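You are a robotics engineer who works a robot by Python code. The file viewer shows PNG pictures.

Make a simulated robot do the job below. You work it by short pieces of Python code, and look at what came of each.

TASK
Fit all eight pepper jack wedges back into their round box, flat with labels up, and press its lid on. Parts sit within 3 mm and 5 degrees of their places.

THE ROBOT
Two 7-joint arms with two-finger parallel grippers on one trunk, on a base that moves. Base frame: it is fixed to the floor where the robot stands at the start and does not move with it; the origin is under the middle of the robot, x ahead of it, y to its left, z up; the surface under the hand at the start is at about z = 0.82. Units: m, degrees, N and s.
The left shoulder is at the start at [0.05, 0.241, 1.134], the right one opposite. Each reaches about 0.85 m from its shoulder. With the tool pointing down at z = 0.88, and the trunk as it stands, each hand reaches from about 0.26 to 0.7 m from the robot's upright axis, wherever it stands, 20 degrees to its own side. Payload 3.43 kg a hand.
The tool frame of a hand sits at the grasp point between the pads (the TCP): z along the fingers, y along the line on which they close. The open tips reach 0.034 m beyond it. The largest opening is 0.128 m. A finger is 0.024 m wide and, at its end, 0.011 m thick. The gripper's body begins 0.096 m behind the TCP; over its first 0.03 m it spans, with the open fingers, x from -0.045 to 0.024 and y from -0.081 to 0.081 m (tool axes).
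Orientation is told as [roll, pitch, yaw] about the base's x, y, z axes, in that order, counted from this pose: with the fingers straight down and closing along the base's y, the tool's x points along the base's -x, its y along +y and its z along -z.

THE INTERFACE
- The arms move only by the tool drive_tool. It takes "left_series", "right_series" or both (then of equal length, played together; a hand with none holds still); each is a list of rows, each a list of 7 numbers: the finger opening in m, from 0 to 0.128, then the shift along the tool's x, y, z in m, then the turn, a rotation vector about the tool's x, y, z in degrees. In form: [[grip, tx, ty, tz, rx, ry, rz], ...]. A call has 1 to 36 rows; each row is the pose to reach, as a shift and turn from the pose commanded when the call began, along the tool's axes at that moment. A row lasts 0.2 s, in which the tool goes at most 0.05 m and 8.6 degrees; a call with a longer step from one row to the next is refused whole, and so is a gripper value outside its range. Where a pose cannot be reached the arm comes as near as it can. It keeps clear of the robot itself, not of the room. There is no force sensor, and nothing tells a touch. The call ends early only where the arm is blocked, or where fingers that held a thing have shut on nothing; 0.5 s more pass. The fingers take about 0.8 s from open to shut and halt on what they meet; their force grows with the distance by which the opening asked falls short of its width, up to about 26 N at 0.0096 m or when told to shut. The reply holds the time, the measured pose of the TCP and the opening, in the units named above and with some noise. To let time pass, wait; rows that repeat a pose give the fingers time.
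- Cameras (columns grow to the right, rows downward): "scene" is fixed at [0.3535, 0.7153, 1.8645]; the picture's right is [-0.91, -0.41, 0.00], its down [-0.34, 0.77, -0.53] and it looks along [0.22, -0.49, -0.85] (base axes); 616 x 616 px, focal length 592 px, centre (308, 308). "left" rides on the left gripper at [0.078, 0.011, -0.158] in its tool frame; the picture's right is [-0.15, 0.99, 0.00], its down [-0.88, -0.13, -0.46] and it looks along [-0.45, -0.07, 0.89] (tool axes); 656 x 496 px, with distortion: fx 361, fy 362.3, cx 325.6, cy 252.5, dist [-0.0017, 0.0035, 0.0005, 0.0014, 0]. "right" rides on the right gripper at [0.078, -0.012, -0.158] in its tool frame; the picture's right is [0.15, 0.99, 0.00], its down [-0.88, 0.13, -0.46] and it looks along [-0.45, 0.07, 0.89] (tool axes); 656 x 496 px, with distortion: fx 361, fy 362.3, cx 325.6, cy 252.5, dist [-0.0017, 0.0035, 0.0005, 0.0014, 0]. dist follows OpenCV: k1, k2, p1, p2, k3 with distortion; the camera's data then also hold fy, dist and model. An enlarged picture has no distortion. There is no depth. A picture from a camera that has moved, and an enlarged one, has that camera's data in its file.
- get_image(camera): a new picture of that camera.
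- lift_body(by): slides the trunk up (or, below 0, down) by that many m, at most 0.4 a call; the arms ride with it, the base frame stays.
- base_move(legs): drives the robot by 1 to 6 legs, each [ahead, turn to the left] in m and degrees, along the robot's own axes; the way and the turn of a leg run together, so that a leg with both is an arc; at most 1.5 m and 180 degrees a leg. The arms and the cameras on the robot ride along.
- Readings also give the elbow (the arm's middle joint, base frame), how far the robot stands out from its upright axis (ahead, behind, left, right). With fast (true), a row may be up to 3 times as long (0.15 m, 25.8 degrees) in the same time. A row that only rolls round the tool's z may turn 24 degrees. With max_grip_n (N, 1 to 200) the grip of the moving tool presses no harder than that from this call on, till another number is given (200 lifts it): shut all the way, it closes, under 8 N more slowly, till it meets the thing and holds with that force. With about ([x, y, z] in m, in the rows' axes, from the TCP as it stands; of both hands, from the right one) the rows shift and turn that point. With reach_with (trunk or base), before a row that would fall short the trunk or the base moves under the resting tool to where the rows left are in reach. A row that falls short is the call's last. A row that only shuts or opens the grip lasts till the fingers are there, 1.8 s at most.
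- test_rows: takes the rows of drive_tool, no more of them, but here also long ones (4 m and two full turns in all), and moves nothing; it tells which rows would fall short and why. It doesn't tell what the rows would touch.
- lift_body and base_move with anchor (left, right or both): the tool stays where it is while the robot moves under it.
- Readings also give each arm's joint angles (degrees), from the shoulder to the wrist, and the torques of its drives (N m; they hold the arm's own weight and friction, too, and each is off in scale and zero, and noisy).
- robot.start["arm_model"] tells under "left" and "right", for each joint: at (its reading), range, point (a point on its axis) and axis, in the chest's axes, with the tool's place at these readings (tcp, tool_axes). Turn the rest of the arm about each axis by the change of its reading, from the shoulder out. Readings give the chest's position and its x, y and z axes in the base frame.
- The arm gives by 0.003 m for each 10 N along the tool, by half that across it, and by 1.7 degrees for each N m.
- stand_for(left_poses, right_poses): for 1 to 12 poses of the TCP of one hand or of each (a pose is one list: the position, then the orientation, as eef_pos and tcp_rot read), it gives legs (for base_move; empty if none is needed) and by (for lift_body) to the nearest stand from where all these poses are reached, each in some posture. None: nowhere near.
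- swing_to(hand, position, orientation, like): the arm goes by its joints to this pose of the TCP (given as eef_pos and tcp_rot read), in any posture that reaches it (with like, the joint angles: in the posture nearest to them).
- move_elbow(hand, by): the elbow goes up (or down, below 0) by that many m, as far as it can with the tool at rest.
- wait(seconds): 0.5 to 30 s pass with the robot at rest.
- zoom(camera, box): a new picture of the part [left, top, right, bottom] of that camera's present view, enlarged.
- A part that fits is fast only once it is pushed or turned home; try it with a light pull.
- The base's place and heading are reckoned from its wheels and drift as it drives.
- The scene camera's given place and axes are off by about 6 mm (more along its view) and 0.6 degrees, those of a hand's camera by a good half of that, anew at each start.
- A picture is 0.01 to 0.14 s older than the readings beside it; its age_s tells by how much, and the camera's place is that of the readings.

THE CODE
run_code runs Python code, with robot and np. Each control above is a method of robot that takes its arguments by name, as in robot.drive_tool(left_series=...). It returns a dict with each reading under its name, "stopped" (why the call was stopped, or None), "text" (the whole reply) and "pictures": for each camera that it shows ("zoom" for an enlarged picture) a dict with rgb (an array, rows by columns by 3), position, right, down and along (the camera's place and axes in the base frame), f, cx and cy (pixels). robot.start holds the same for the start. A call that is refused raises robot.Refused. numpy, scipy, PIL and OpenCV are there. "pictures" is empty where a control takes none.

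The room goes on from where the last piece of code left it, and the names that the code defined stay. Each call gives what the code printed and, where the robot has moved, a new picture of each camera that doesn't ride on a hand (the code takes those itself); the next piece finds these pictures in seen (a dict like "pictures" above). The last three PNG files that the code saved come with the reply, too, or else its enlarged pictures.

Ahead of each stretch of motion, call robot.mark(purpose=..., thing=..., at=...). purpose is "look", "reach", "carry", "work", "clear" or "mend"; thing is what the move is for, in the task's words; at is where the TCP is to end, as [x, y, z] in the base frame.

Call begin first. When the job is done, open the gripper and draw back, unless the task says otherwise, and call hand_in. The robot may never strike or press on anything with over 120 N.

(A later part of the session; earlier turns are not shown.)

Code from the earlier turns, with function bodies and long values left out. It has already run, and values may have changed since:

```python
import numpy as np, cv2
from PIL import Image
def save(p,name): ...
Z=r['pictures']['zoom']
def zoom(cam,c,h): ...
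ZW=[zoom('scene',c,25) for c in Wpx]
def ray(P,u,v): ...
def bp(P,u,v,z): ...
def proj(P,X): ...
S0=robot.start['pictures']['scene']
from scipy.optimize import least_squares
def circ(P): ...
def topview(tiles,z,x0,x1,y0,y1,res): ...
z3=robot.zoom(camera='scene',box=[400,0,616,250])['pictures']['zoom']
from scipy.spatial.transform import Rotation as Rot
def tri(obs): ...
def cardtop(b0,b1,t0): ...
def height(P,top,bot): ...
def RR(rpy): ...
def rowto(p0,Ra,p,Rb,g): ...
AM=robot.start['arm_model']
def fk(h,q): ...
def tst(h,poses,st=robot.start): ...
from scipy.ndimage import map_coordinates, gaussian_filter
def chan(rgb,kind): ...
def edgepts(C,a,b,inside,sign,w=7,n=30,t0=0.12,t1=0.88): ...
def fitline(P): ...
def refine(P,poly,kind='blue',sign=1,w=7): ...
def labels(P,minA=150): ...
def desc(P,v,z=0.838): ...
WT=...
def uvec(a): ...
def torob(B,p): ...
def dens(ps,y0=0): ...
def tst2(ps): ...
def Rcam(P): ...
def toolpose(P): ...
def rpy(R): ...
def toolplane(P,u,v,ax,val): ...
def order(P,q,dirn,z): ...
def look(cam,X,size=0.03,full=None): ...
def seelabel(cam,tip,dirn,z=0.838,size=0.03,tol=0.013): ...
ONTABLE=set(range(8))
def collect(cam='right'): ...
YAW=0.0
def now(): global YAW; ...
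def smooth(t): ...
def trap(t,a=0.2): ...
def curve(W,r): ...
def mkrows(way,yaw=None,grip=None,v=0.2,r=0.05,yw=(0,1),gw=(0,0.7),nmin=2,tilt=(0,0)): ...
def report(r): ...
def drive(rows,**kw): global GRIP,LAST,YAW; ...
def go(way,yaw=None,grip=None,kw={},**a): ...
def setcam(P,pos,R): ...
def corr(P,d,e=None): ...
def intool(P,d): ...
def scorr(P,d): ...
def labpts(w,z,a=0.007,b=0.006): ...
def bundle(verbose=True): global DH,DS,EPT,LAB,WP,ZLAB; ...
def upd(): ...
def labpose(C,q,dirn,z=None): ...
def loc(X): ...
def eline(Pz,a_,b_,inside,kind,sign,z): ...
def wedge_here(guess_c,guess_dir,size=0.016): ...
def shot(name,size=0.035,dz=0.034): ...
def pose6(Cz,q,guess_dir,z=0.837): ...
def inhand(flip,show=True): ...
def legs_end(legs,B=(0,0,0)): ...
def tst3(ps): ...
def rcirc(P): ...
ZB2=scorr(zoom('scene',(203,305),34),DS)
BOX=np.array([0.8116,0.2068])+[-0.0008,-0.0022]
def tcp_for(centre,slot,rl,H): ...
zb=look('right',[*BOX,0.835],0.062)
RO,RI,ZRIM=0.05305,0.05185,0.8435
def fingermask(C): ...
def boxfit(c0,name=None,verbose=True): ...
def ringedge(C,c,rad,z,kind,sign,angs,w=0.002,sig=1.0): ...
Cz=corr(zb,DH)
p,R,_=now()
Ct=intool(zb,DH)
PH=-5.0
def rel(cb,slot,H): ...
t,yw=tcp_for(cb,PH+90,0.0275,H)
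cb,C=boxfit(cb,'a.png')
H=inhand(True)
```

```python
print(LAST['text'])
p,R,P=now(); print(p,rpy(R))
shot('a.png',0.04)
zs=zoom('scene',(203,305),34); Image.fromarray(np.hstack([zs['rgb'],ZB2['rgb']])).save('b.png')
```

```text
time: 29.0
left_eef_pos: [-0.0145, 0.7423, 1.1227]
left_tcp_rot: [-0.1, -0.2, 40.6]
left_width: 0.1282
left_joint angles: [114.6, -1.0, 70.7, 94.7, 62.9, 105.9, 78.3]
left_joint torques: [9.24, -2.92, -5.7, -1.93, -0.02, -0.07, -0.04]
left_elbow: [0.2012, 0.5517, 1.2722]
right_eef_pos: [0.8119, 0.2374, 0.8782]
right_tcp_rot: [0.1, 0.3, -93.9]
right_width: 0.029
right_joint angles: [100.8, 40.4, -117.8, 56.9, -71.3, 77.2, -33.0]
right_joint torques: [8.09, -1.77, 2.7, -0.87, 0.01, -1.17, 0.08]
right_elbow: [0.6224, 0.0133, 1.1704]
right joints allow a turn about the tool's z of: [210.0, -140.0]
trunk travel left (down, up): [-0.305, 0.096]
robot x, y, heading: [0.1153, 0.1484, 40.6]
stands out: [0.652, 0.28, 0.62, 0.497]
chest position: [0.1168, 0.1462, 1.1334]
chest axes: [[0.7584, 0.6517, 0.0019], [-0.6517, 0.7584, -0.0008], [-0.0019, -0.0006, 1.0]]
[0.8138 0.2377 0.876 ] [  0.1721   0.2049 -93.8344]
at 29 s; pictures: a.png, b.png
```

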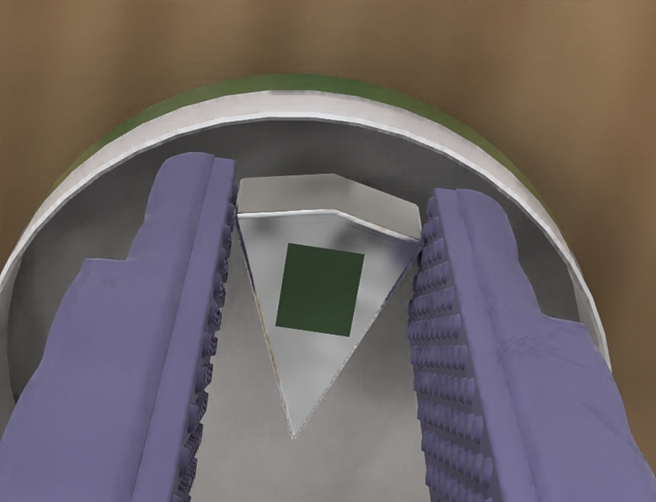

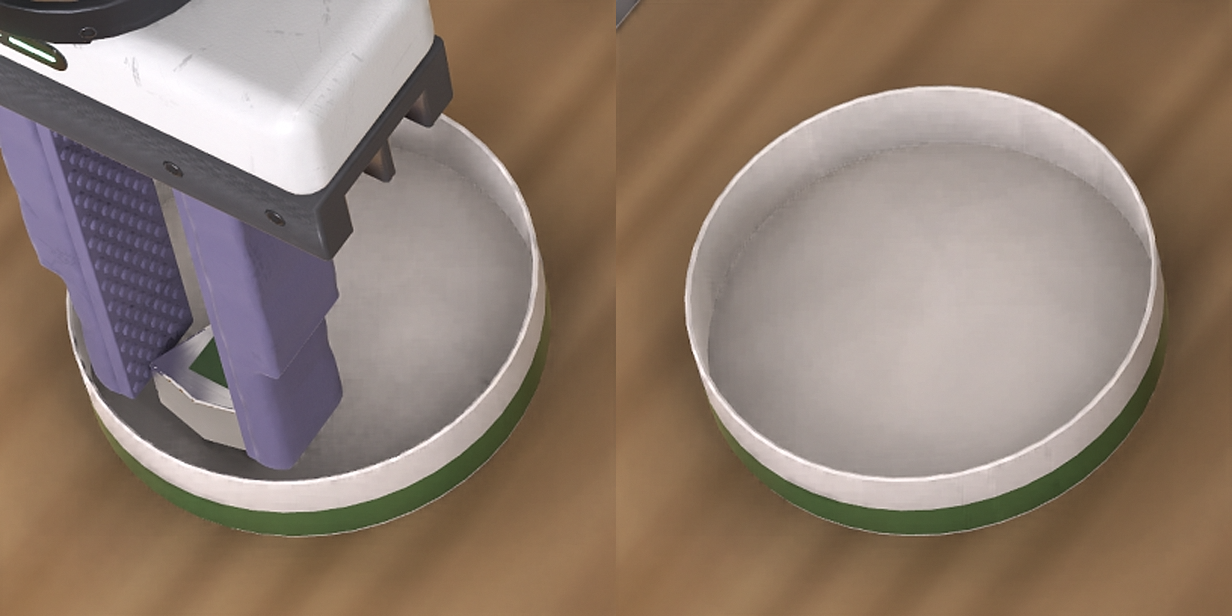

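```python
TQ1=np.array(LAST['right_joint torques']); Q1=np.array(LAST['right_joint angles']); CH=np.array(LAST['chest axes'])
za=look('right',p+R@[0.012,0.028,0.034],0.016); zb_=look('right',p+R@[0.012,-0.028,0.034],0.016)
Image.fromarray(np.hstack([zb_['rgb'],za['rgb']])).save('b.png')
robot.mark(purpose='mend',thing='pepper jack wedge',at=[0.8137,0.2376,0.879])
r=drive([[0.0,0,0,-0.006,0,0,0],[0.0,0,0,-0.012,0,0,0]])
TQ0=np.array(r['right_joint torques']); print(TQ0,TQ1-TQ0)
def jac(q):
    m=AM['right']; R=np.eye(3); t=np.zeros(3); ax=[]; pt=[]
    for i in range(7):
        p=np.array(m['point'][i]); a=np.array(m['axis'][i]); a/=np.linalg.norm(a); pt.append(R@p+t); ax.append(R@a)
        Ri=Rot.from_rotvec(a*np.radians(q[i]-m['at'][i])).as_matrix(); t=R@(p-Ri@p)+t; R=R@Ri
    Rt=R@np.array(m['tool_axes']).T; tip=R@np.array(m['tcp'])+t+Rt@[0,0,0.034]
    return np.array([np.r_[Rt.T@np.cross(a,tip-p),Rt.T@a] for a,p in zip(ax,pt)])
J=jac(Q1); print(J); w_=np.linalg.lstsq(J/np.array([.3,.3,.2,.2,.05,.05,.05])[:,None],-(TQ1-TQ0)/[.3,.3,.2,.2,.05,.05,.05],rcond=None)[0]; print('wrench on tool at tips',w_)
cb,C=boxfit(cb,'a.png'); H=inhand(True); rel(cb,PH+90,H); print('w4',wedge_here([0.654,0.202,0.8367],WT[4][2]))
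```

```text
t 30.0 stopped None | tool [0.8148 0.2386 0.8804] [  0.08   0.11 -93.81] | read [0.8141, 0.2379, 0.8801] [0.2, 0.2, -93.9] w 0.029
   q [101.3, 40.4, -117.7, 57.1, -71.4, 78.0, -32.8] elbow [0.6243, 0.0146, 1.1727] chest [0.1195, 0.1456, 1.1336]
[14.71 -0.64  5.08 -1.04 -0.09 -0.04  0.08] [-6.62 -1.13 -2.38  0.17  0.1  -1.13  0.  ]
[[ 0.2077  0.2082 -0.5362 -0.7122  0.702  -0.0033]
 [-0.4352  0.2333  0.0243  0.1257  0.1321  0.9832]
 [ 0.358  -0.0576 -0.2405  0.0643  0.9879 -0.1409]
 [ 0.1116 -0.3339  0.0982  0.3505 -0.1546 -0.9237]
 [ 0.1434 -0.2208  0.      0.8179  0.5311  0.2215]
 [-0.2264 -0.147   0.      0.5446 -0.8387 -0.    ]
 [-0.0001  0.     -0.      0.     -0.      1.    ]]
wrench on tool at tips [ -8.7128  -9.6538 -15.1285  -2.074    1.3535  -0.001 ]
box [0.8115 0.2067 0.844 ] n 105 inl 103 med mm 0.063
in hand (mm) [-4.54 -0.27 27.03] dir-yaw 179.06 label w 11.65 res 0.14 3
label radial 27.52 lateral -0.38 below rim -9.35 | dir err 0.25 | tips radial 32.08 below rim -2.39
w4 (array([0.6565, 0.2012, 0.8369]), np.float64(-17.4718283442321), array([0.1054, 0.0078]))
at 30 s; pictures: scene, b.png, a.png
```

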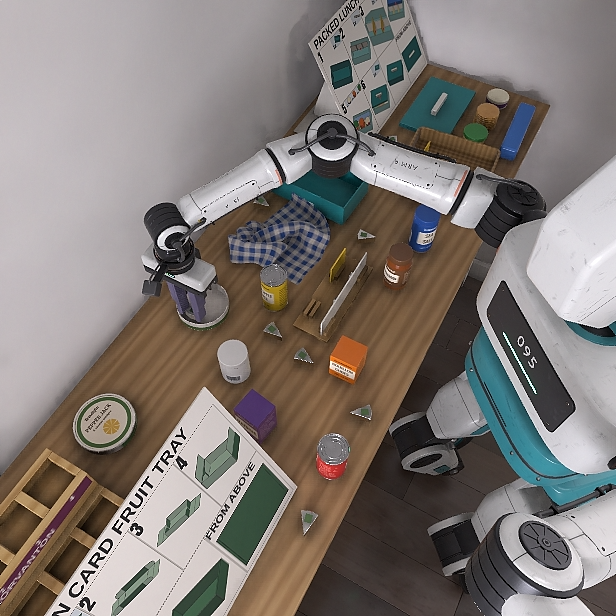

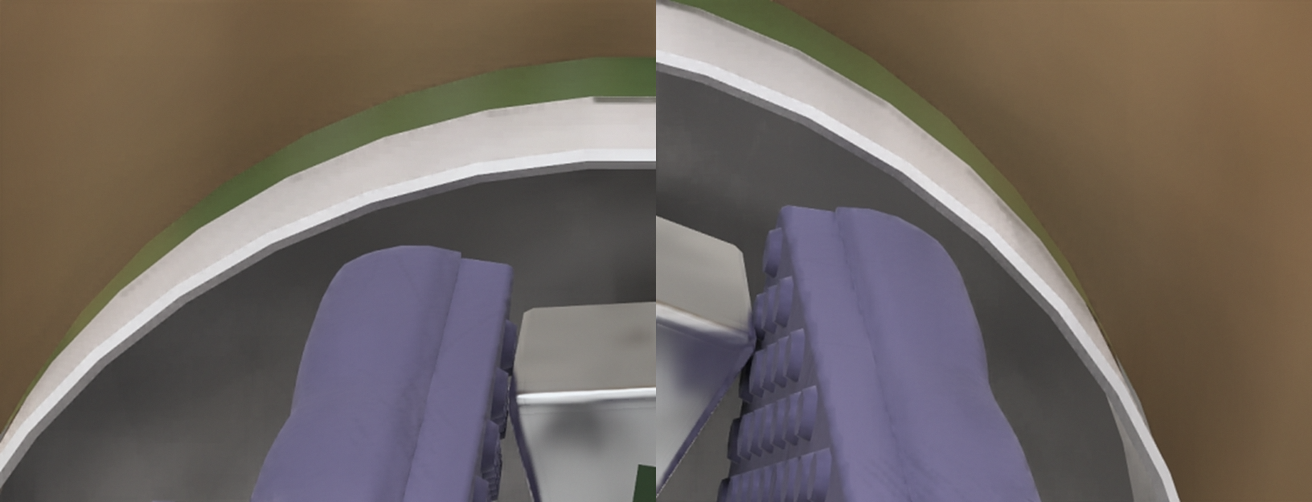

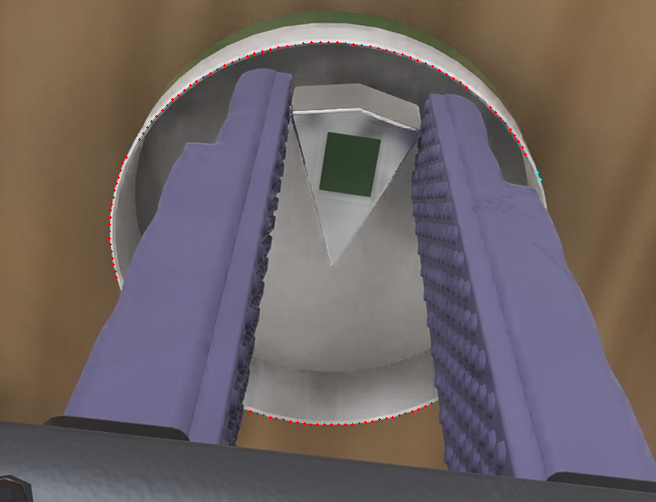

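```python
def scenebox(c0=(0.8116,0.2068),name=None):
    C=scorr(zoom('scene',(203,305),34),DS); m=fingermask(C); c=np.array([*c0[:2],ZRIM]); angs=np.arange(0,360,2.)
    for w in (0.005,0.002):
        vis=np.array([(C['position'][:2]-c[:2])@uvec(a)-RO for a in angs])
        E=[(e,RO) for e in ringedge(C,c,RO,ZRIM,'blue',-1,angs[vis<-0.05],w=w)]+[(e,RI) for e in ringedge(C,c,RI,ZRIM,'blue',1,angs[vis>0.1],w=w)]
        E=[(e,r_) for e,r_ in E if not m[int(e[1]),int(e[0])] and e[3]/w>400]
        X=np.array([bp(C,*e[:2],ZRIM) for e,_ in E]); rr=np.array([r_ for _,r_ in E]); f=lambda x:np.hypot(X[:,0]-x[0],X[:,1]-x[1])-rr
        s=least_squares(f,c[:2],loss='soft_l1',f_scale=0.0003,x_scale=0.001); s=least_squares(f,s.x,loss='cauchy',f_scale=0.00015,x_scale=0.001); c[:2]=s.x
    if name: save(C,name)
    print('scene box',(c[:2]*1000).round(2),'inl',int((np.abs(s.fun)<0.0003).sum())); return c,C
sb,_=scenebox()
E=np.r_[ringedge(ZB2,(0.8116,0.2068),RO,ZRIM,'blue',-1,np.arange(-125,35,0.5))]
X=np.array([bp(ZB2,*e[:2],ZRIM) for e in E]); cc,_=rcirc(X); rr=np.hypot(*(X[:,:2]-cc[:2]).T)-cc[2]; th=np.arctan2(*(X[:,:2]-cc[:2]).T[::-1])
for N in (24,32,36,40,48,56,64,72): z_=np.mean(rr*np.exp(1j*N*th)); print(N,round(abs(z_)*2e6,1),'um vertex at',round(np.degrees(np.angle(z_))/N,2))
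# unroll the walls
def unroll(C,c,rad,a0,a1):
    A=np.arange(a0,a1,0.15); Zs=np.arange(0.846,0.818,-0.00014); AA,ZZ=np.meshgrid(np.radians(A),Zs)
    uv=proj(C,np.c_[c[0]+rad*np.cos(AA).ravel(),c[1]+rad*np.sin(AA).ravel(),ZZ.ravel()]).reshape(AA.shape+(2,)).astype(np.float32)
    g=cv2.remap(C['rgb'].mean(2).astype(np.float32),uv[...,0],uv[...,1],cv2.INTER_LINEAR); return np.clip(128+12*(g-gaussian_filter(g,(0,25))),0,255).astype(np.uint8)
Image.fromarray(np.vstack([unroll(ZB2,(0.8116,0.2068),RI,-138,42),unroll(ZB2,(0.8116,0.2068),RO,42,222)])).save('a.png')
g=topview([ZB2],0.822,0.755,0.87,0.15,0.265,0.0002).mean(2); Image.fromarray(np.clip(128+20*(g-gaussian_filter(g,12)),0,255).astype(np.uint8)).save('b.png')
```

```text
scene box [811.88 207.73] inl 102
24 5.8 um vertex at -0.62
32 9.6 um vertex at 1.82
36 3.5 um vertex at 0.96
40 4.8 um vertex at 3.43
48 45.0 um vertex at 0.24
56 2.9 um vertex at -2.37
64 5.2 um vertex at -0.82
72 10.1 um vertex at 0.25
at 30 s; pictures: a.png, b.png
```

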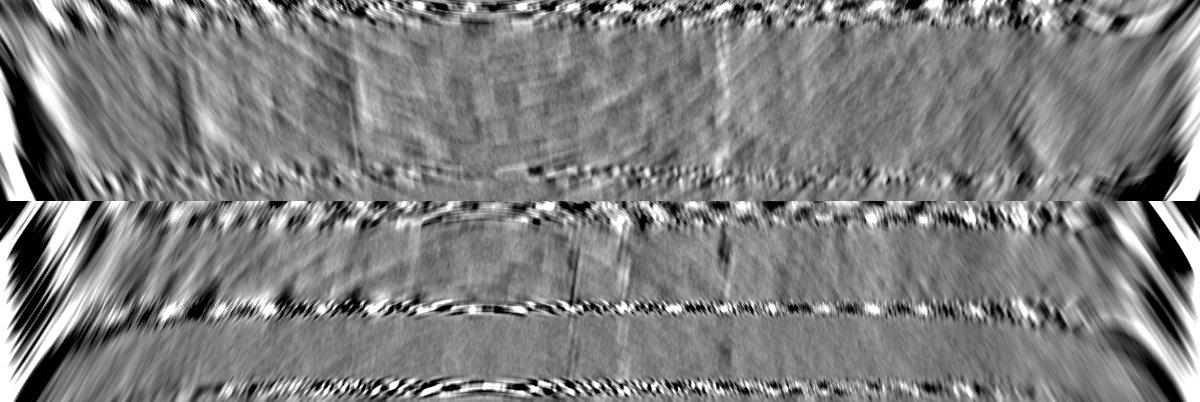

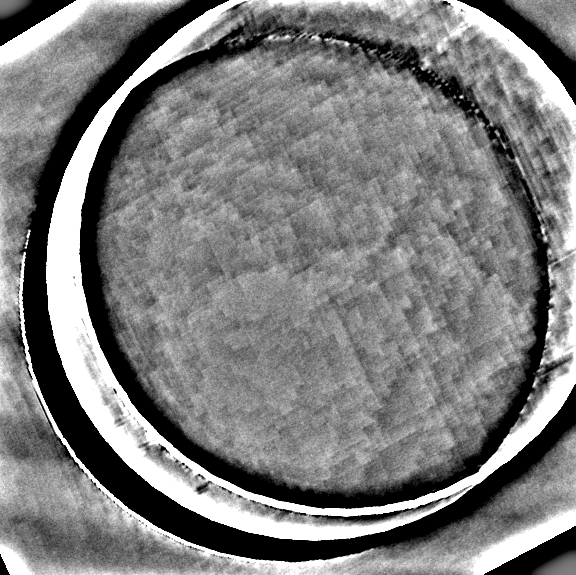

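```python
PH=-3.5
t,yw=tcp_for(cb,PH+90,0.0305,H)
robot.mark(purpose='carry',thing='pepper jack wedge',at=[*map(float,t),0.8788])
r=go([[*t,cb[2]+0.034+0.0008]],yw,None,v=0.03,tilt=None)
print(r['right_joint torques'])
cb,C=boxfit(cb,'a.png'); H=inhand(True); rel(cb,PH+90,H); print('w4',wedge_here([0.654,0.202,0.8367],WT[4][2])); sb,_=scenebox(name='b.png')
```

```text
t 30.7 stopped None | tool [0.8137 0.2423 0.8769] [  0.24  -0.05 -92.9 ] | read [0.8123, 0.2411, 0.8784] [0.1, 0.0, -93.0] w 0.029
   q [101.0, 40.0, -117.6, 57.0, -71.5, 77.7, -33.3] elbow [0.6214, 0.0166, 1.169] chest [0.1195, 0.1456, 1.1337]
[14.49, -1.61, 4.88, -1.38, -0.03, -0.06, 0.08]
box [0.8117 0.2078 0.8436] n 90 inl 90 med mm 0.073
in hand (mm) [-4.54 -0.27 27.03] dir-yaw 179.05 label w 11.65 res 0.2 3
label radial 30.05 lateral 0.24 below rim -6.33 | dir err -0.36 | tips radial 34.59 below rim 0.64
w4 (array([0.6566, 0.2019, 0.836 ]), np.float64(-17.451620943857947), array([-0.0673, -0.1258]))
scene box [811.9  207.72] inl 85
at 31 s; pictures: scene, a.png, b.png
```

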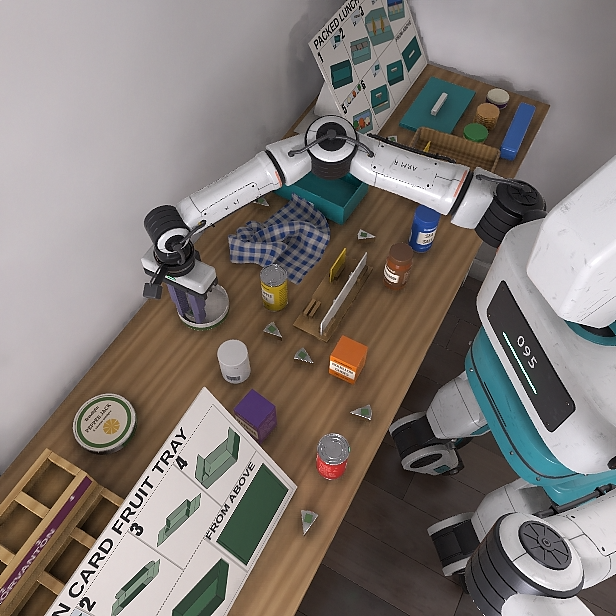

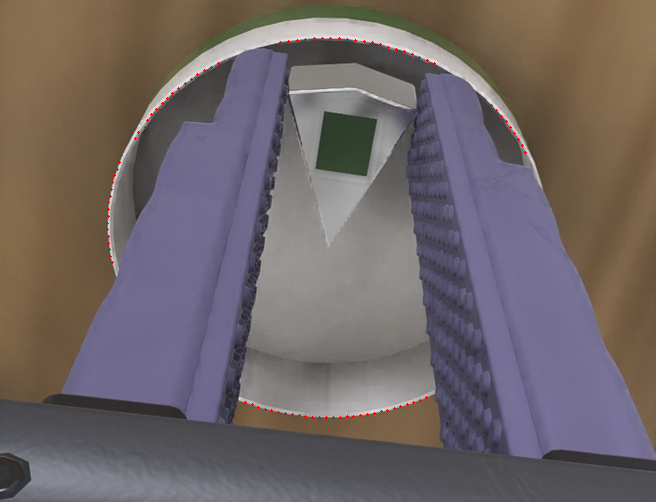

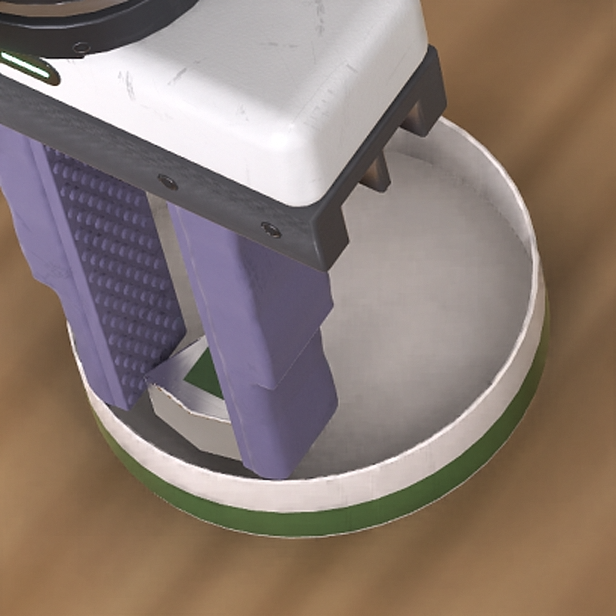

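```python
robot.mark(purpose='clear',thing='pepper jack wedge',at=[*map(float,t),0.878])
r=drive([[0.034,0,0,0,0,0,0]])
cb,C=boxfit(cb,'a.png'); sb,_=scenebox(name='b.png')
PLACED={}
def measure(cb,slots,show=True):
    out={}
    for s_ in slots:
        m=wedge_here([*(cb[:2]+0.030*uvec(PH+45*s_)),cb[2]-0.005],PH+45*s_)
        if m is None: 
            if show: print(s_,'not seen')
            continue
        L=m[0]-cb; a=PH+45*s_; out[s_]=(L[:2]@uvec(a),L[:2]@uvec(a+90),(m[1]-a+180)%360-180,L[2]); PLACED[s_]=out[s_]
        if show: print('slot',s_,'radial %.2f lateral %.2f dir %.2f z-rim %.2f'%(out[s_][0]*1e3,out[s_][1]*1e3,out[s_][2],L[2]*1e3),'tilt',m[2].round(1))
    return out
measure(cb,[2]);
```

```text
t 31.5 stopped None | tool [0.8137 0.2423 0.8769] [  0.24  -0.04 -92.91] | read [0.8123, 0.2412, 0.8784] [0.1, 0.1, -93.0] w 0.0336
   q [100.9, 40.0, -117.6, 57.0, -71.5, 77.7, -33.3] elbow [0.6214, 0.0166, 1.169] chest [0.1196, 0.1456, 1.1337]
box [0.8111 0.2076 0.8435] n 82 inl 79 med mm 0.086
scene box [811.44 207.69] inl 85
slot 2 radial 30.21 lateral -0.57 dir -0.32 z-rim -4.10 tilt [-1.4  0.2]
at 32 s; pictures: scene, a.png, b.png
```

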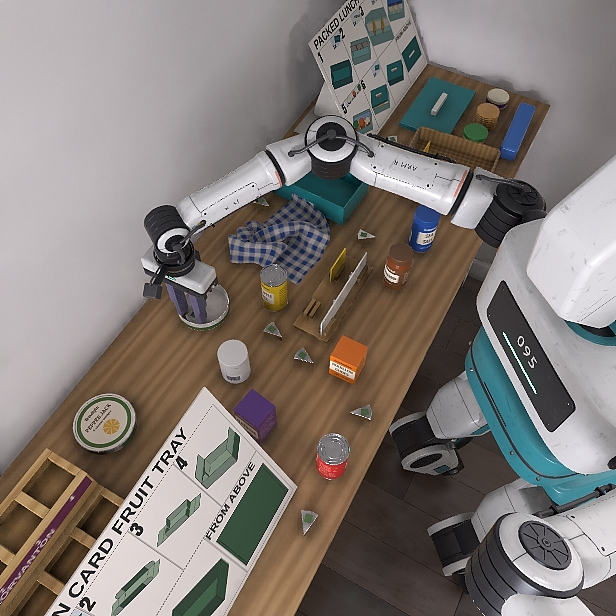

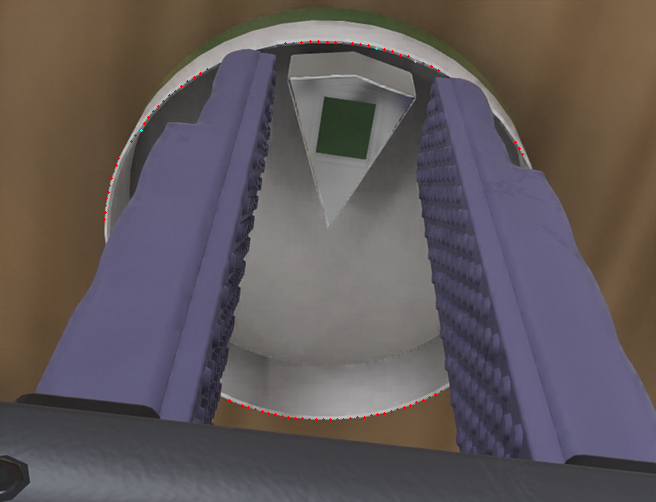

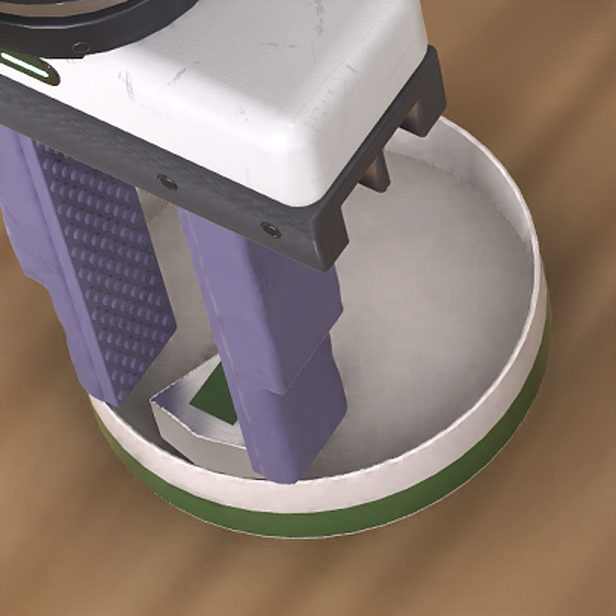

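```python
Z3=scorr(z3,DS)
for uv in [(268,320),(290,255),(310,255),(342,135),(303,245),(551,270),(278,385)]:
    d=ray(Z3,*uv); o=Z3['position']; print(uv,[(o+d*(-0.0655+yt-o[1])/d[1]-[0.367,-0.0655,1.132]).round(3) for yt in (-0.02,0.0,0.03)])
def grasp_xy(c,a,off=0.004): return np.array(c[:2])+off*uvec(a)
def transit(t,yaw,zend,grip=None,zc=0.975,**k):
    p,_,_=now(); return go([[p[0],p[1],zc],[*t,zc],[*t,zend]],yaw,grip,yw=(0.1,0.88),gw=(0.2,0.7),**k)
w=0; g=grasp_xy(WP[w],WT[w][2])
robot.mark(purpose='reach',thing='pepper jack wedge',at=[*map(float,g),0.8655])
r=transit(g,WT[w][2],0.905,0.041,zc=0.965)
m=wedge_here([*WP[w,:2],0.8367],WT[w][2]); print(m); print(collect()); save(now()[2],'a.png'); save(zoom('scene',(390,100),90),'b.png')
```

```text
(268, 320) [array([ 0.047, -0.02 ,  0.075]), array([0.046, 0.   , 0.091]), array([0.044, 0.03 , 0.116])]
(290, 255) [array([ 0.046, -0.02 ,  0.127]), array([0.045, 0.   , 0.142]), array([0.043, 0.03 , 0.165])]
(310, 255) [array([ 0.035, -0.02 ,  0.131]), array([0.033, 0.   , 0.146]), array([0.032, 0.03 , 0.169])]
(342, 135) [array([ 0.039, -0.02 ,  0.214]), array([0.038, 0.   , 0.227]), array([0.036, 0.03 , 0.246])]
(303, 245) [array([ 0.041, -0.02 ,  0.137]), array([0.039, 0.   , 0.152]), array([0.037, 0.03 , 0.174])]
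(551, 270) [array([-0.1  , -0.02 ,  0.166]), array([-0.098,  0.   ,  0.181]), array([-0.094,  0.03 ,  0.202])]
(278, 385) [array([ 0.027, -0.02 ,  0.025]), array([0.026, 0.   , 0.043]), array([0.025, 0.03 , 0.069])]
t 37.1 stopped None | tool [ 0.6259 -0.4189  0.9081] [ -0.03   0.3  -50.26] | read [0.624, -0.4204, 0.9083] [-0.2, 0.4, -50.3] w 0.0397
   q [86.8, 128.8, -88.1, 71.0, -87.9, 90.5, -146.7] elbow [0.3441, -0.3103, 1.1434] chest [0.1189, 0.1465, 1.132]
(array([ 0.6226, -0.4133,  0.8372]), np.float64(-50.32753760540952), array([-0.1353, -0.1059]))
[(0, array([ 0.6205, -0.4125]))]
at 37 s; pictures: scene, a.png, b.png
```

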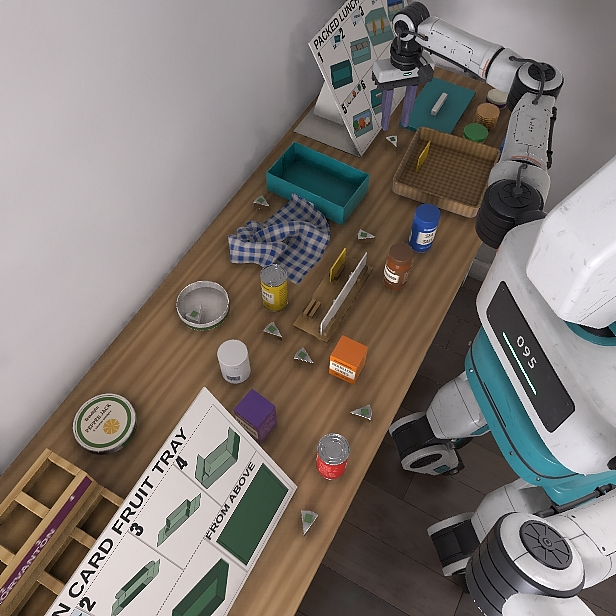

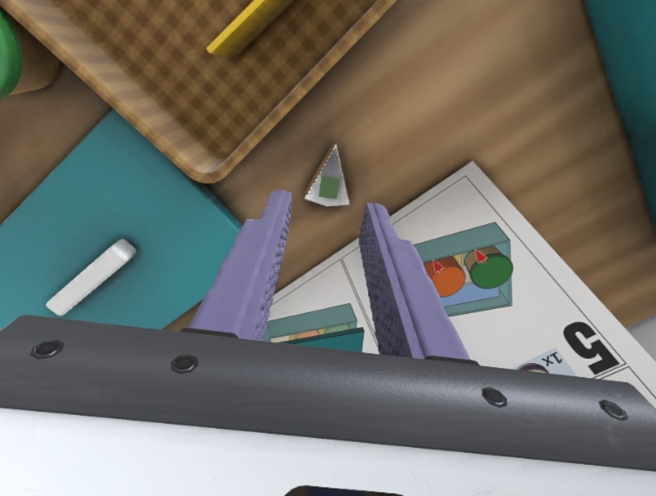

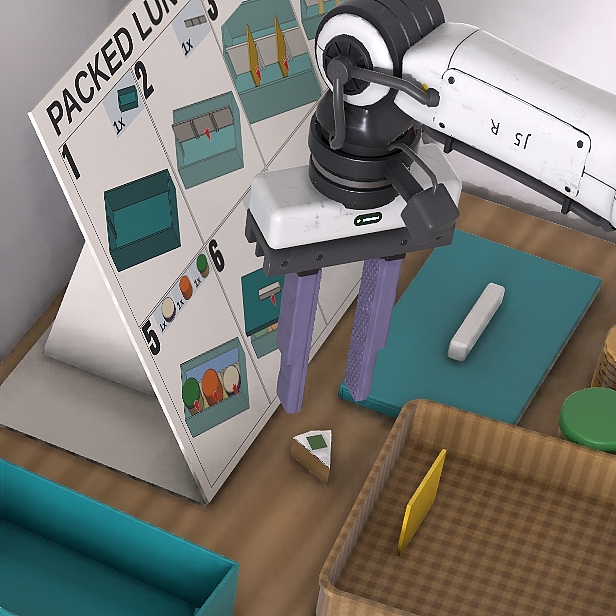

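```python
DEPTH=0.0294   # label's place along the tool when gripped
def wrel(m,show=True):
    p,R,_=now(); h=R.T@(m[0]-p); d=(m[1]-YAW+90)%180-90
    if show: print('label in tool (mm)',(h*1000).round(2),'turn',round(d,2))
    return h,d
def nudge_rows(m,flip,v=0.07,nmin=2):
    p,R,_=now(); want=np.array([-0.004 if flip else 0.004,0,DEPTH]); h,d=wrel(m,False)
    return mkrows([p+R@(h-want)],YAW+d,None,v=v,tilt=None,nmin=nmin)[0],h-want,d
def descend(m,flip):
    rows,_,_=nudge_rows(m,flip); drive(rows); m2=wedge_here(m[0],m[1]); wrel(m2); return m2
def close(m,flip,force=8):
    rows,e,d=nudge_rows(m,flip,nmin=1)
    if abs(e[2])>0.0007 or abs(e[1])>0.001 or abs(e[0])>0.002 or abs(d)>1.5:
        drive(rows); m=wedge_here(m[0],m[1]); wrel(m)
    drive([[0.0,0,0,0,0,0,0]],max_grip_n=force); return inhand(flip)
m=descend(m,False); shot('a.png');
```

```text
t 38.3 stopped None | tool [ 0.6253 -0.4172  0.8666] [ -0.05   0.27 -50.32] | read [0.6249, -0.4184, 0.866] [-0.1, 0.4, -50.3] w 0.0397
   q [89.7, 128.5, -95.8, 71.2, -87.8, 84.7, -146.4] elbow [0.3466, -0.3149, 1.1316] chest [0.1189, 0.1466, 1.132]
label in tool (mm) [ 5.25 -0.6  28.91] turn -0.04
at 38 s; pictures: scene, a.png
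```

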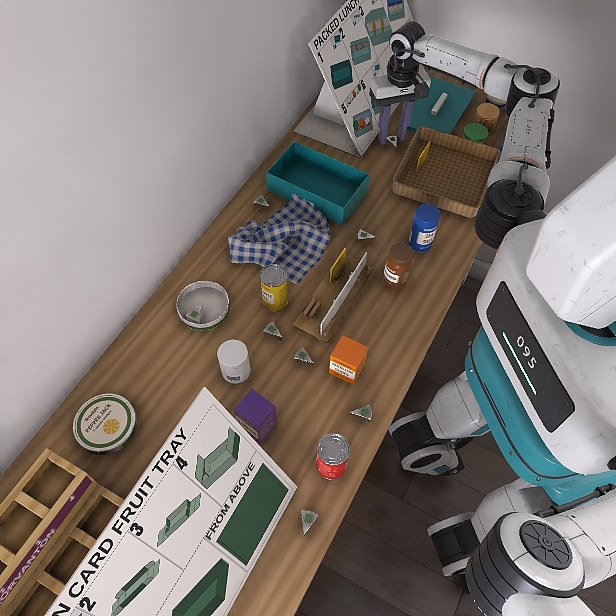

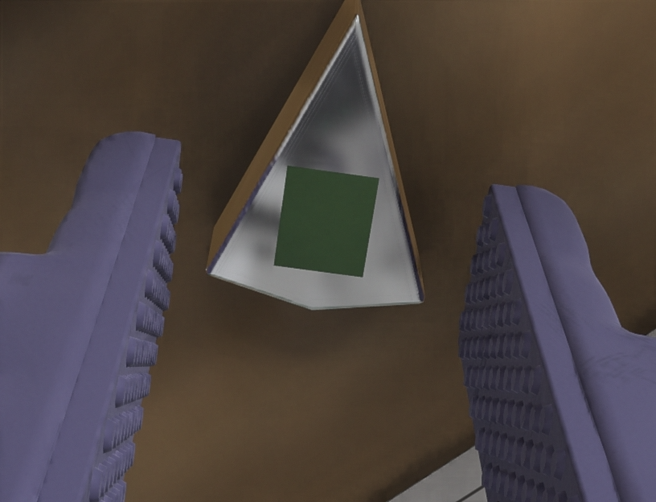

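```python
H=close(m,False); ONTABLE.discard(0)
assert 0.0275<LAST['right_width']<0.030 and abs(H[1])<3
CB=np.array([0.8113,0.2074,0.844]); RL=0.0303
def carry(slot,H,zc=0.978):
    t,yw=tcp_for(CB,PH+45*slot,RL,H)
    robot.mark(purpose='carry',thing='pepper jack wedge',at=[*map(float,t),0.879])
    transit(t,yw,0.896,None,zc=zc)
carry(6,H)
cb,C=boxfit(CB,'a.png'); H=inhand(False); rel(cb,PH+45*6,H); measure(cb,[2]); sb,_=scenebox()
```

```text
t 39.6 stopped None | tool [ 0.6246 -0.4176  0.8666] [ -0.08   0.25 -50.23] | read [0.6244, -0.4185, 0.866] [-0.2, 0.3, -50.3] w 0.0289
   q [89.6, 128.6, -95.8, 71.3, -87.7, 84.6, -146.4] elbow [0.3468, -0.3145, 1.13] chest [0.119, 0.1465, 1.132]
in hand (mm) [ 5.31 -0.17 28.58] dir-yaw 0.05 label w 11.63 res 0.14 3
t 45.1 stopped None | tool [0.8118 0.1723 0.8941] [ -0.03   0.   -93.55] | read [0.8095, 0.1713, 0.8951] [0.0, 0.0, -93.5] w 0.0288
   q [76.8, 53.3, -68.0, 68.5, -101.5, 97.6, -32.9] elbow [0.6195, -0.0551, 1.0941] chest [0.1189, 0.1458, 1.1329]
box [0.8111 0.2069 0.8438] n 135 inl 135 med mm 0.042
in hand (mm) [ 5.29 -0.18 28.61] dir-yaw 0.05 label w 11.64 res 0.11 3
label radial 29.22 lateral 2.63 below rim -21.66 | dir err 0.00 | tips radial 34.51 below rim -16.27
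slot 2 radial 31.05 lateral -0.56 dir -0.49 z-rim -2.59 tilt [-0.   0.5]
scene box [811.48 207.66] inl 133
at 45 s; pictures: scene, a.png
```

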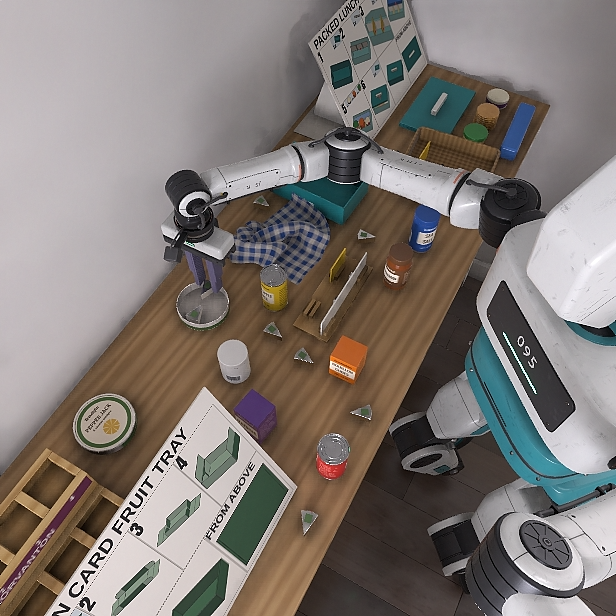

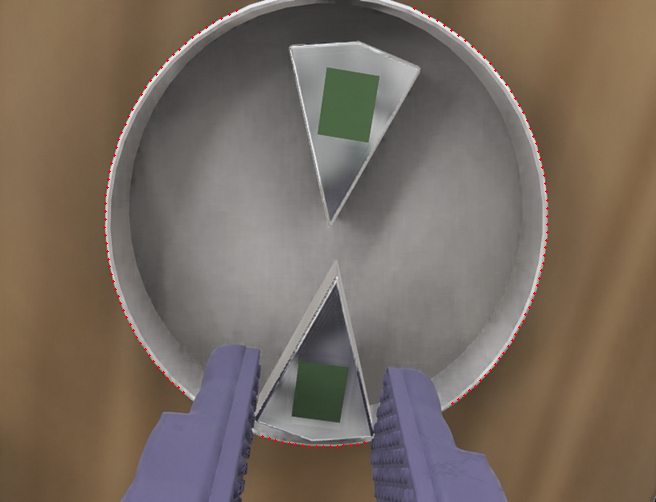

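```python
RL=0.0307
def errs(cb,slot,H,lat=0.0,dd=0.0):
    p,R,_=now(); a=PH+45*slot; L=p+R@H[0]-cb; T=p+R@[0,0,0.034]-cb
    return np.array([L[:2]@uvec(a)-RL,L[:2]@uvec(a+90)-lat,T[2]-0.0012]),(YAW+H[1]-a-dd+180)%360-180
def lower(cb,slot,H,lat=0.0,dd=0.0,nmin=2):
    a=PH+45*slot; e,d=errs(cb,slot,H,lat,dd); p,R,_=now()
    t=p-np.r_[e[0]*uvec(a)+e[1]*uvec(a+90),e[2]]
    way=[t] if e[2]<0.008 else [[*t[:2],p[2]-0.006],t]
    go(way,YAW-d,None,v=0.04,tilt=None,nmin=nmin,r=0.004)
    cb,C=boxfit(cb,'a.png'); rel(cb,a,H); print('   tq',LAST['right_joint torques']); return cb
cb=lower(cb,6,H); measure(cb,[2]);
```

```text
t 46.2 stopped None | tool [0.8102 0.1712 0.8776] [  0.03   0.02 -93.43] | read [0.8069, 0.1709, 0.8782] [0.0, 0.0, -93.5] w 0.0288
   q [74.8, 53.9, -68.2, 69.7, -101.6, 95.6, -32.3] elbow [0.6136, -0.0613, 1.0883] chest [0.1188, 0.1458, 1.1329]
box [0.8128 0.2068 0.8432] n 134 inl 134 med mm 0.043
label radial 30.34 lateral -0.64 below rim -5.76 | dir err 0.12 | tips radial 35.63 below rim -0.37
   tq [11.98, 2.23, 5.49, 1.72, -0.03, -0.06, 0.12]
slot 2 radial 31.05 lateral -0.48 dir -0.34 z-rim -2.53 tilt [-0.7  0.7]
at 46 s; pictures: scene, a.png
```

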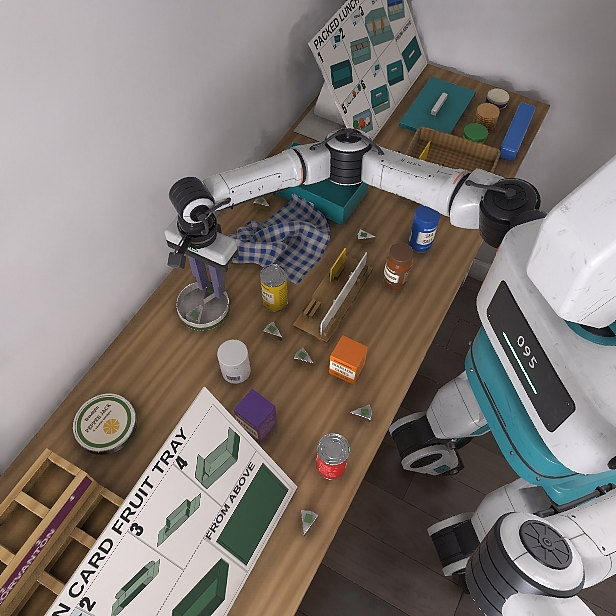

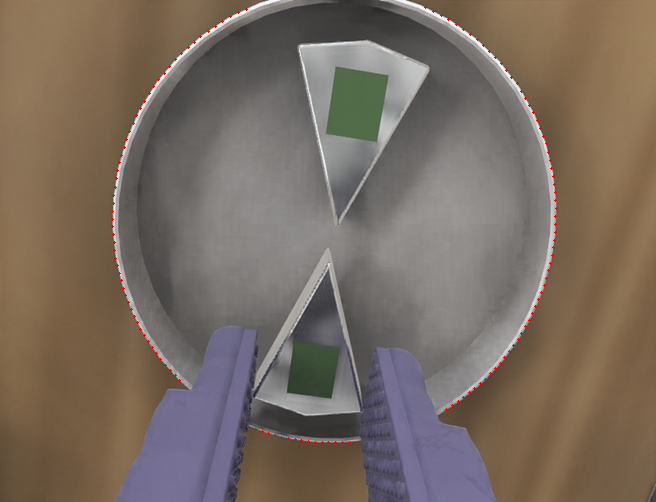

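```python
def release(cb,slots):
    p,_,_=now(); robot.mark(purpose='clear',thing='pepper jack wedge',at=[*map(float,p)])
    drive([[0.034,0,0,0,0,0,0]]); cb,C=boxfit(cb,'a.png'); o=measure(cb,slots); scenebox(); return cb
cb=release(cb,[2,6])
A=scorr(ZW[1],DS); b0=bp(A,386,170,0.8205); b1=bp(A,615,278,0.8205); e=(b1-b0)[:2]; e/=np.linalg.norm(e); nrm=np.array([e[1],-e[0]]); nrm*=np.sign(nrm[1])
print(b0,b1,'rim',bp(scorr(S0,DS),266,176,0.879),bp(scorr(Z,DS),398,58,0.879))
g=grasp_xy(WP[1],WT[1][2]); a=WT[1][2]
for lat in (0.031,0.038):
    print([round(float((g+sx*0.012*uvec(a)-lat*uvec(a+90)-b0[:2])@nrm),4) for sx in (-1,1)])
wn=uvec(-5); print('wall gap',[(np.array([0.901,-0.1026])-(g+x*uvec(a)+y*uvec(a+90)))@wn for x,y in [(0.045,0.081),(0.024,0.081),(0.047,0.03)]])
```

```text
t 46.9 stopped None | tool [0.8102 0.1712 0.8775] [  0.03   0.01 -93.44] | read [0.8069, 0.171, 0.878] [0.0, 0.0, -93.5] w 0.0336
   q [74.8, 53.9, -68.2, 69.7, -101.6, 95.6, -32.3] elbow [0.6136, -0.0613, 1.0883] chest [0.1188, 0.1458, 1.1329]
box [0.8129 0.2067 0.8433] n 132 inl 132 med mm 0.037
code9:17: RuntimeWarning: invalid value encountered in scalar divide
  ww=np.clip(g[k-4:k+5]-0.5*g[k],0,None); out.append([*(p+nrm*(ww@s[k-4:k+5]/ww.sum())),g[k]*4])
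slot 2 radial 31.00 lateral -0.53 dir -0.33 z-rim -2.52 tilt [-0.3  0.2]
slot 6 radial 30.74 lateral -0.54 dir 0.16 z-rim -3.41 tilt [-1.8  0.4]
scene box [811.49 207.64] inl 130
[ 0.8387 -0.1436  0.8205] [ 0.7868 -0.1371  0.8205] rim [ 0.8334 -0.1323  0.879 ] [ 0.6351 -0.1173  0.879 ]
[0.018, 0.0145]
[0.0111, 0.0076]
wall gap [np.float64(0.00797173993546434), np.float64(0.028607409269512822), np.float64(0.015465139603847407)]
at 47 s; pictures: scene, a.png
```

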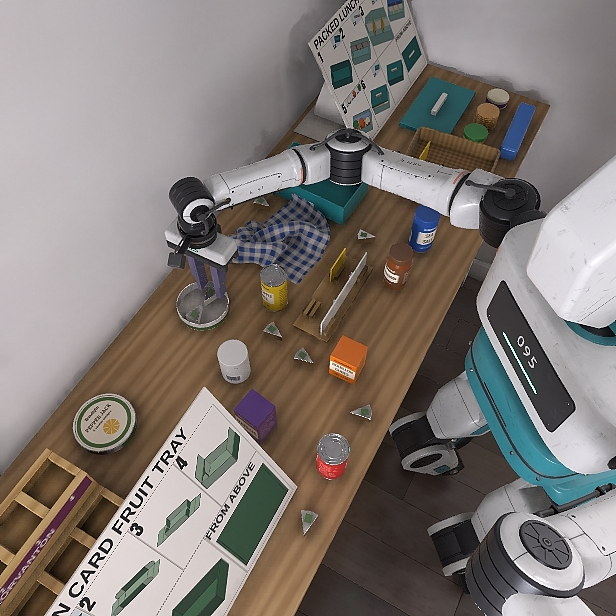

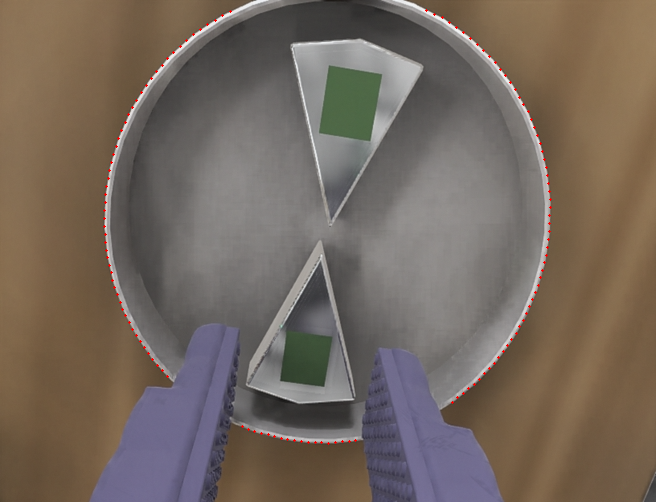

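```python
import warnings; warnings.filterwarnings('ignore')
PH=-4.2
def grippts(g,holding=False):
    pts=[]
    for z in np.arange(0.034,-0.097,-0.01):
        t=0.011 if z>-0.008 else 0.019
        for sx in (-0.012,0,0.012):
            for sy in (-1,1): pts+=[(sx,sy*(g/2+t),z),(sx,sy*g/2,z)]
    if holding: pts+=[(sx,sy,0.046) for sx in (-0.033,0,0.033) for sy in (-0.012,0.012)]
    for z in (-0.096,-0.126):
        pts+=[(x,y,z) for x in (-0.028,0.026) for y in np.linspace(-0.081,0.081,7)]
    for z in (-0.096,-0.13,-0.165): pts+=[(-0.047,y,z) for y in (-0.04,0,0.04)]
    for z in (-0.15,-0.2): pts+=[(0.103,y,z) for y in (-0.035,0.01)]
    for z in (-0.17,-0.236,-0.27): pts+=[(*(0.05*uvec(a)),z) for a in range(0,360,30)]
    return np.array(pts)
CYL={'red':(0.444,0.399,0.029,0.902),'salt':(0.462,-0.146,0.029,0.914),'cinn':(0.477,-0.026,0.026,0.917),'yellow':(0.684,0.126,0.029,0.915),'white':(0.681,0.305,0.029,0.90),'orange':(0.488,0.213,0.037,0.895),'purple':(0.59,0.39,0.04,0.912)}
def clearance(ps,gs,holding=False):
    out={}
    for p,g in zip(ps,gs):
        X=grippts(max(g,0.029),holding)@RR([0,0,p[3]]).T+p[:3]; d={}
        d['wall']=((np.array([0.901,-0.1026])-X[:,:2])@uvec(-4.8)).min()
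        for k,(x,y,r_,h) in CYL.items(): d[k]=np.maximum(np.hypot(X[:,0]-x,X[:,1]-y)-r_,X[:,2]-h).min()
        u=(X[:,:2]-[0.482,0.465])@uvec(-5); v=(X[:,:2]-[0.482,0.465])@uvec(85); z=X[:,2]-0.825; s=np.clip(u*0.48+z*0.877,0,0.305)
        d['cardL']=np.sqrt((u-0.48*s)**2+(z-0.877*s)**2+np.minimum(v,0)**2).min()
        for k in d: out[k]=min(out.get(k,9),d[k])
    return {k:round(float(v)*1000) for k,v in out.items() if v<0.05}
def plan_go(way,yaw,grip=None,holding=False,minc=10,do=True,**k):
    rows,ps=mkrows(way,yaw,grip,**k); c=clearance(ps,[r[0] for r in rows],holding); t=robot.test_rows(right_series=rows)['text']; print(len(rows),'rows',c,t[:150])
    if do:
        assert 'every row' in t and min(list(c.values())+[99])>=minc
        return drive(rows)
w=1; g=grasp_xy(WP[w],WT[w][2],0.003); p,_,_=now()
robot.mark(purpose='reach',thing='pepper jack wedge',at=[*map(float,g),0.866])
plan_go([[p[0],p[1],0.935],[g[0]-0.008,g[1]+0.02,0.94],[g[0]-0.003,g[1],0.922]],WT[w][2],0.037,yw=(0.05,0.8),gw=(0.2,0.5))
m=wedge_here([*WP[w,:2],0.8367],WT[w][2]); print(m); wrel(m); save(now()[2],'a.png'); save(zoom('scene',(255,140),90),'b.png')
```

```text
15 rows {'wall': 17} every row is in reach
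t 50.4 stopped None | tool [ 0.8262 -0.0949  0.9235] [ -0.15  -0.04 -15.91] | read [0.8275, -0.0959, 0.9241] [-0.1, 0.0, -15.9] w 0.0368
   q [73.8, 84.9, -66.6, 70.5, -93.9, 96.4, -138.3] elbow [0.5504, -0.2061, 1.1259] chest [0.1188, 0.1458, 1.1329]
(array([ 0.8276, -0.0949,  0.8369]), np.float64(-15.869336047402271), array([-0.1481, -0.4624]))
label in tool (mm) [-1.32  0.63 86.59] turn 0.04
at 50 s; pictures: scene, a.png, b.png
```

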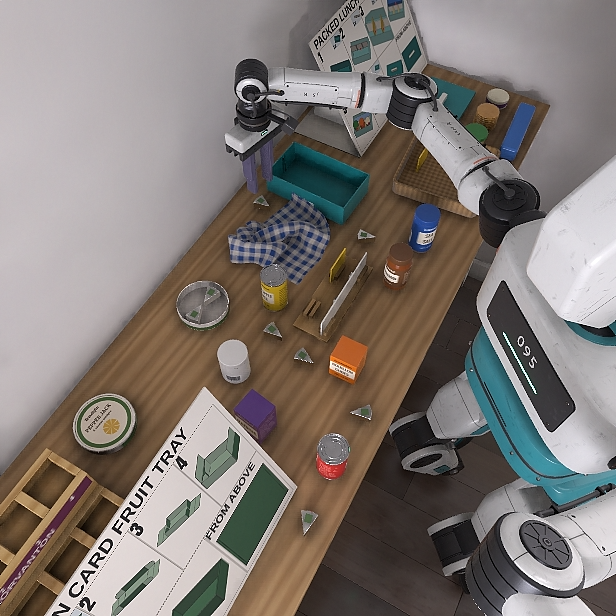

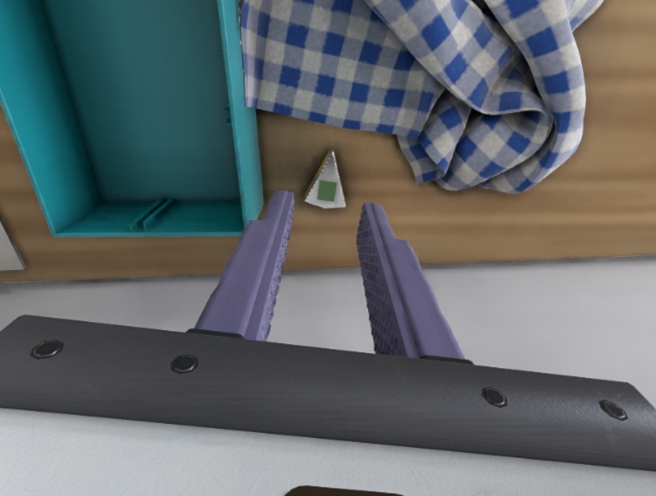

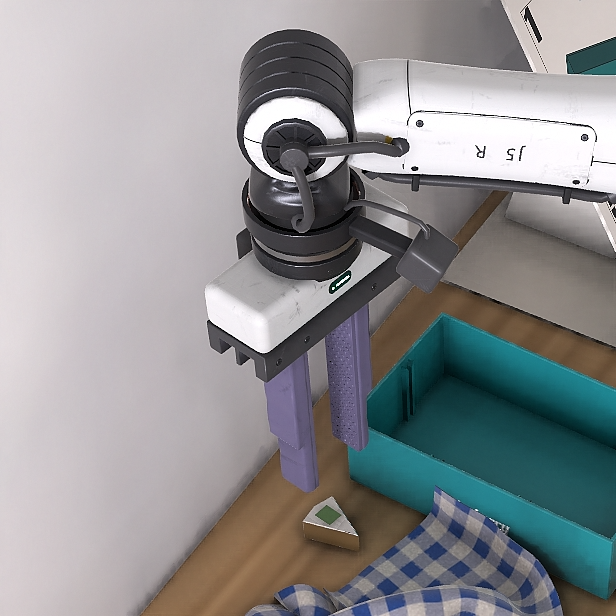

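```python
P=corr(now()[2],DH); Zs=scorr(zoom('scene',(255,140),90),DS)
print('far corner',tri([(P,53,236),(Zs,445,314)]))
zt=corr(robot.zoom(camera='right',box=[200,130,360,250])['pictures']['zoom'],DH); im=zt['rgb'].copy()
g=grasp_xy(m[0],m[1],0.004); a=m[1]
for z,lat,col in ((0.8755,0.0365,(255,0,0)),(0.8755,0.0295,(255,255,0)),(0.821,0.0365,(0,0,255))):
    uv=proj(zt,[[*(g+sx*0.012*uvec(a)-lat*uvec(a+90)),z] for sx in (-1,1)]).round().astype(int); cv2.line(im,tuple(map(int,uv[0])),tuple(map(int,uv[1])),col,1)
Image.fromarray(im).save('a.png')
```

```text
far corner [ 0.8195 -0.2607  0.8802]
at 50 s; pictures: a.png
```

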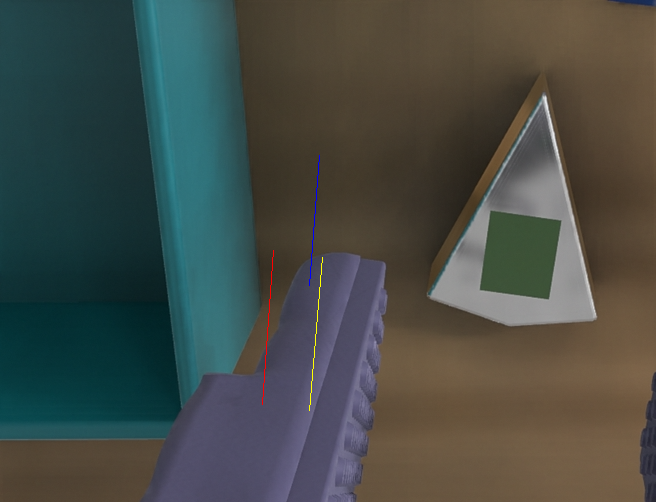

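```python
m=descend(m,False); H=close(m,False); ONTABLE.discard(1); shot('a.png');
```

```text
t 51.9 stopped None | tool [ 0.8314 -0.0953  0.8657] [ -0.04  -0.09 -15.77] | read [0.8314, -0.0965, 0.8666] [-0.1, 0.0, -15.9] w 0.0368
   q [67.2, 84.0, -69.9, 68.7, -91.3, 86.8, -139.1] elbow [0.5533, -0.2009, 1.1203] chest [0.1189, 0.1458, 1.1329]
label in tool (mm) [ 3.08 -0.43 28.75] turn -0.01
t 53.0 stopped None | tool [ 0.8314 -0.0953  0.8657] [ -0.02  -0.09 -15.76] | read [0.8314, -0.0965, 0.8667] [-0.1, 0.0, -15.8] w 0.0288
   q [67.2, 84.0, -69.9, 68.7, -91.3, 86.8, -139.1] elbow [0.5533, -0.2009, 1.1203] chest [0.1189, 0.1458, 1.1329]
in hand (mm) [ 3.33 -0.2  28.77] dir-yaw 0.24 label w 11.64 res 0.07 3
at 53 s; pictures: scene, a.png
```

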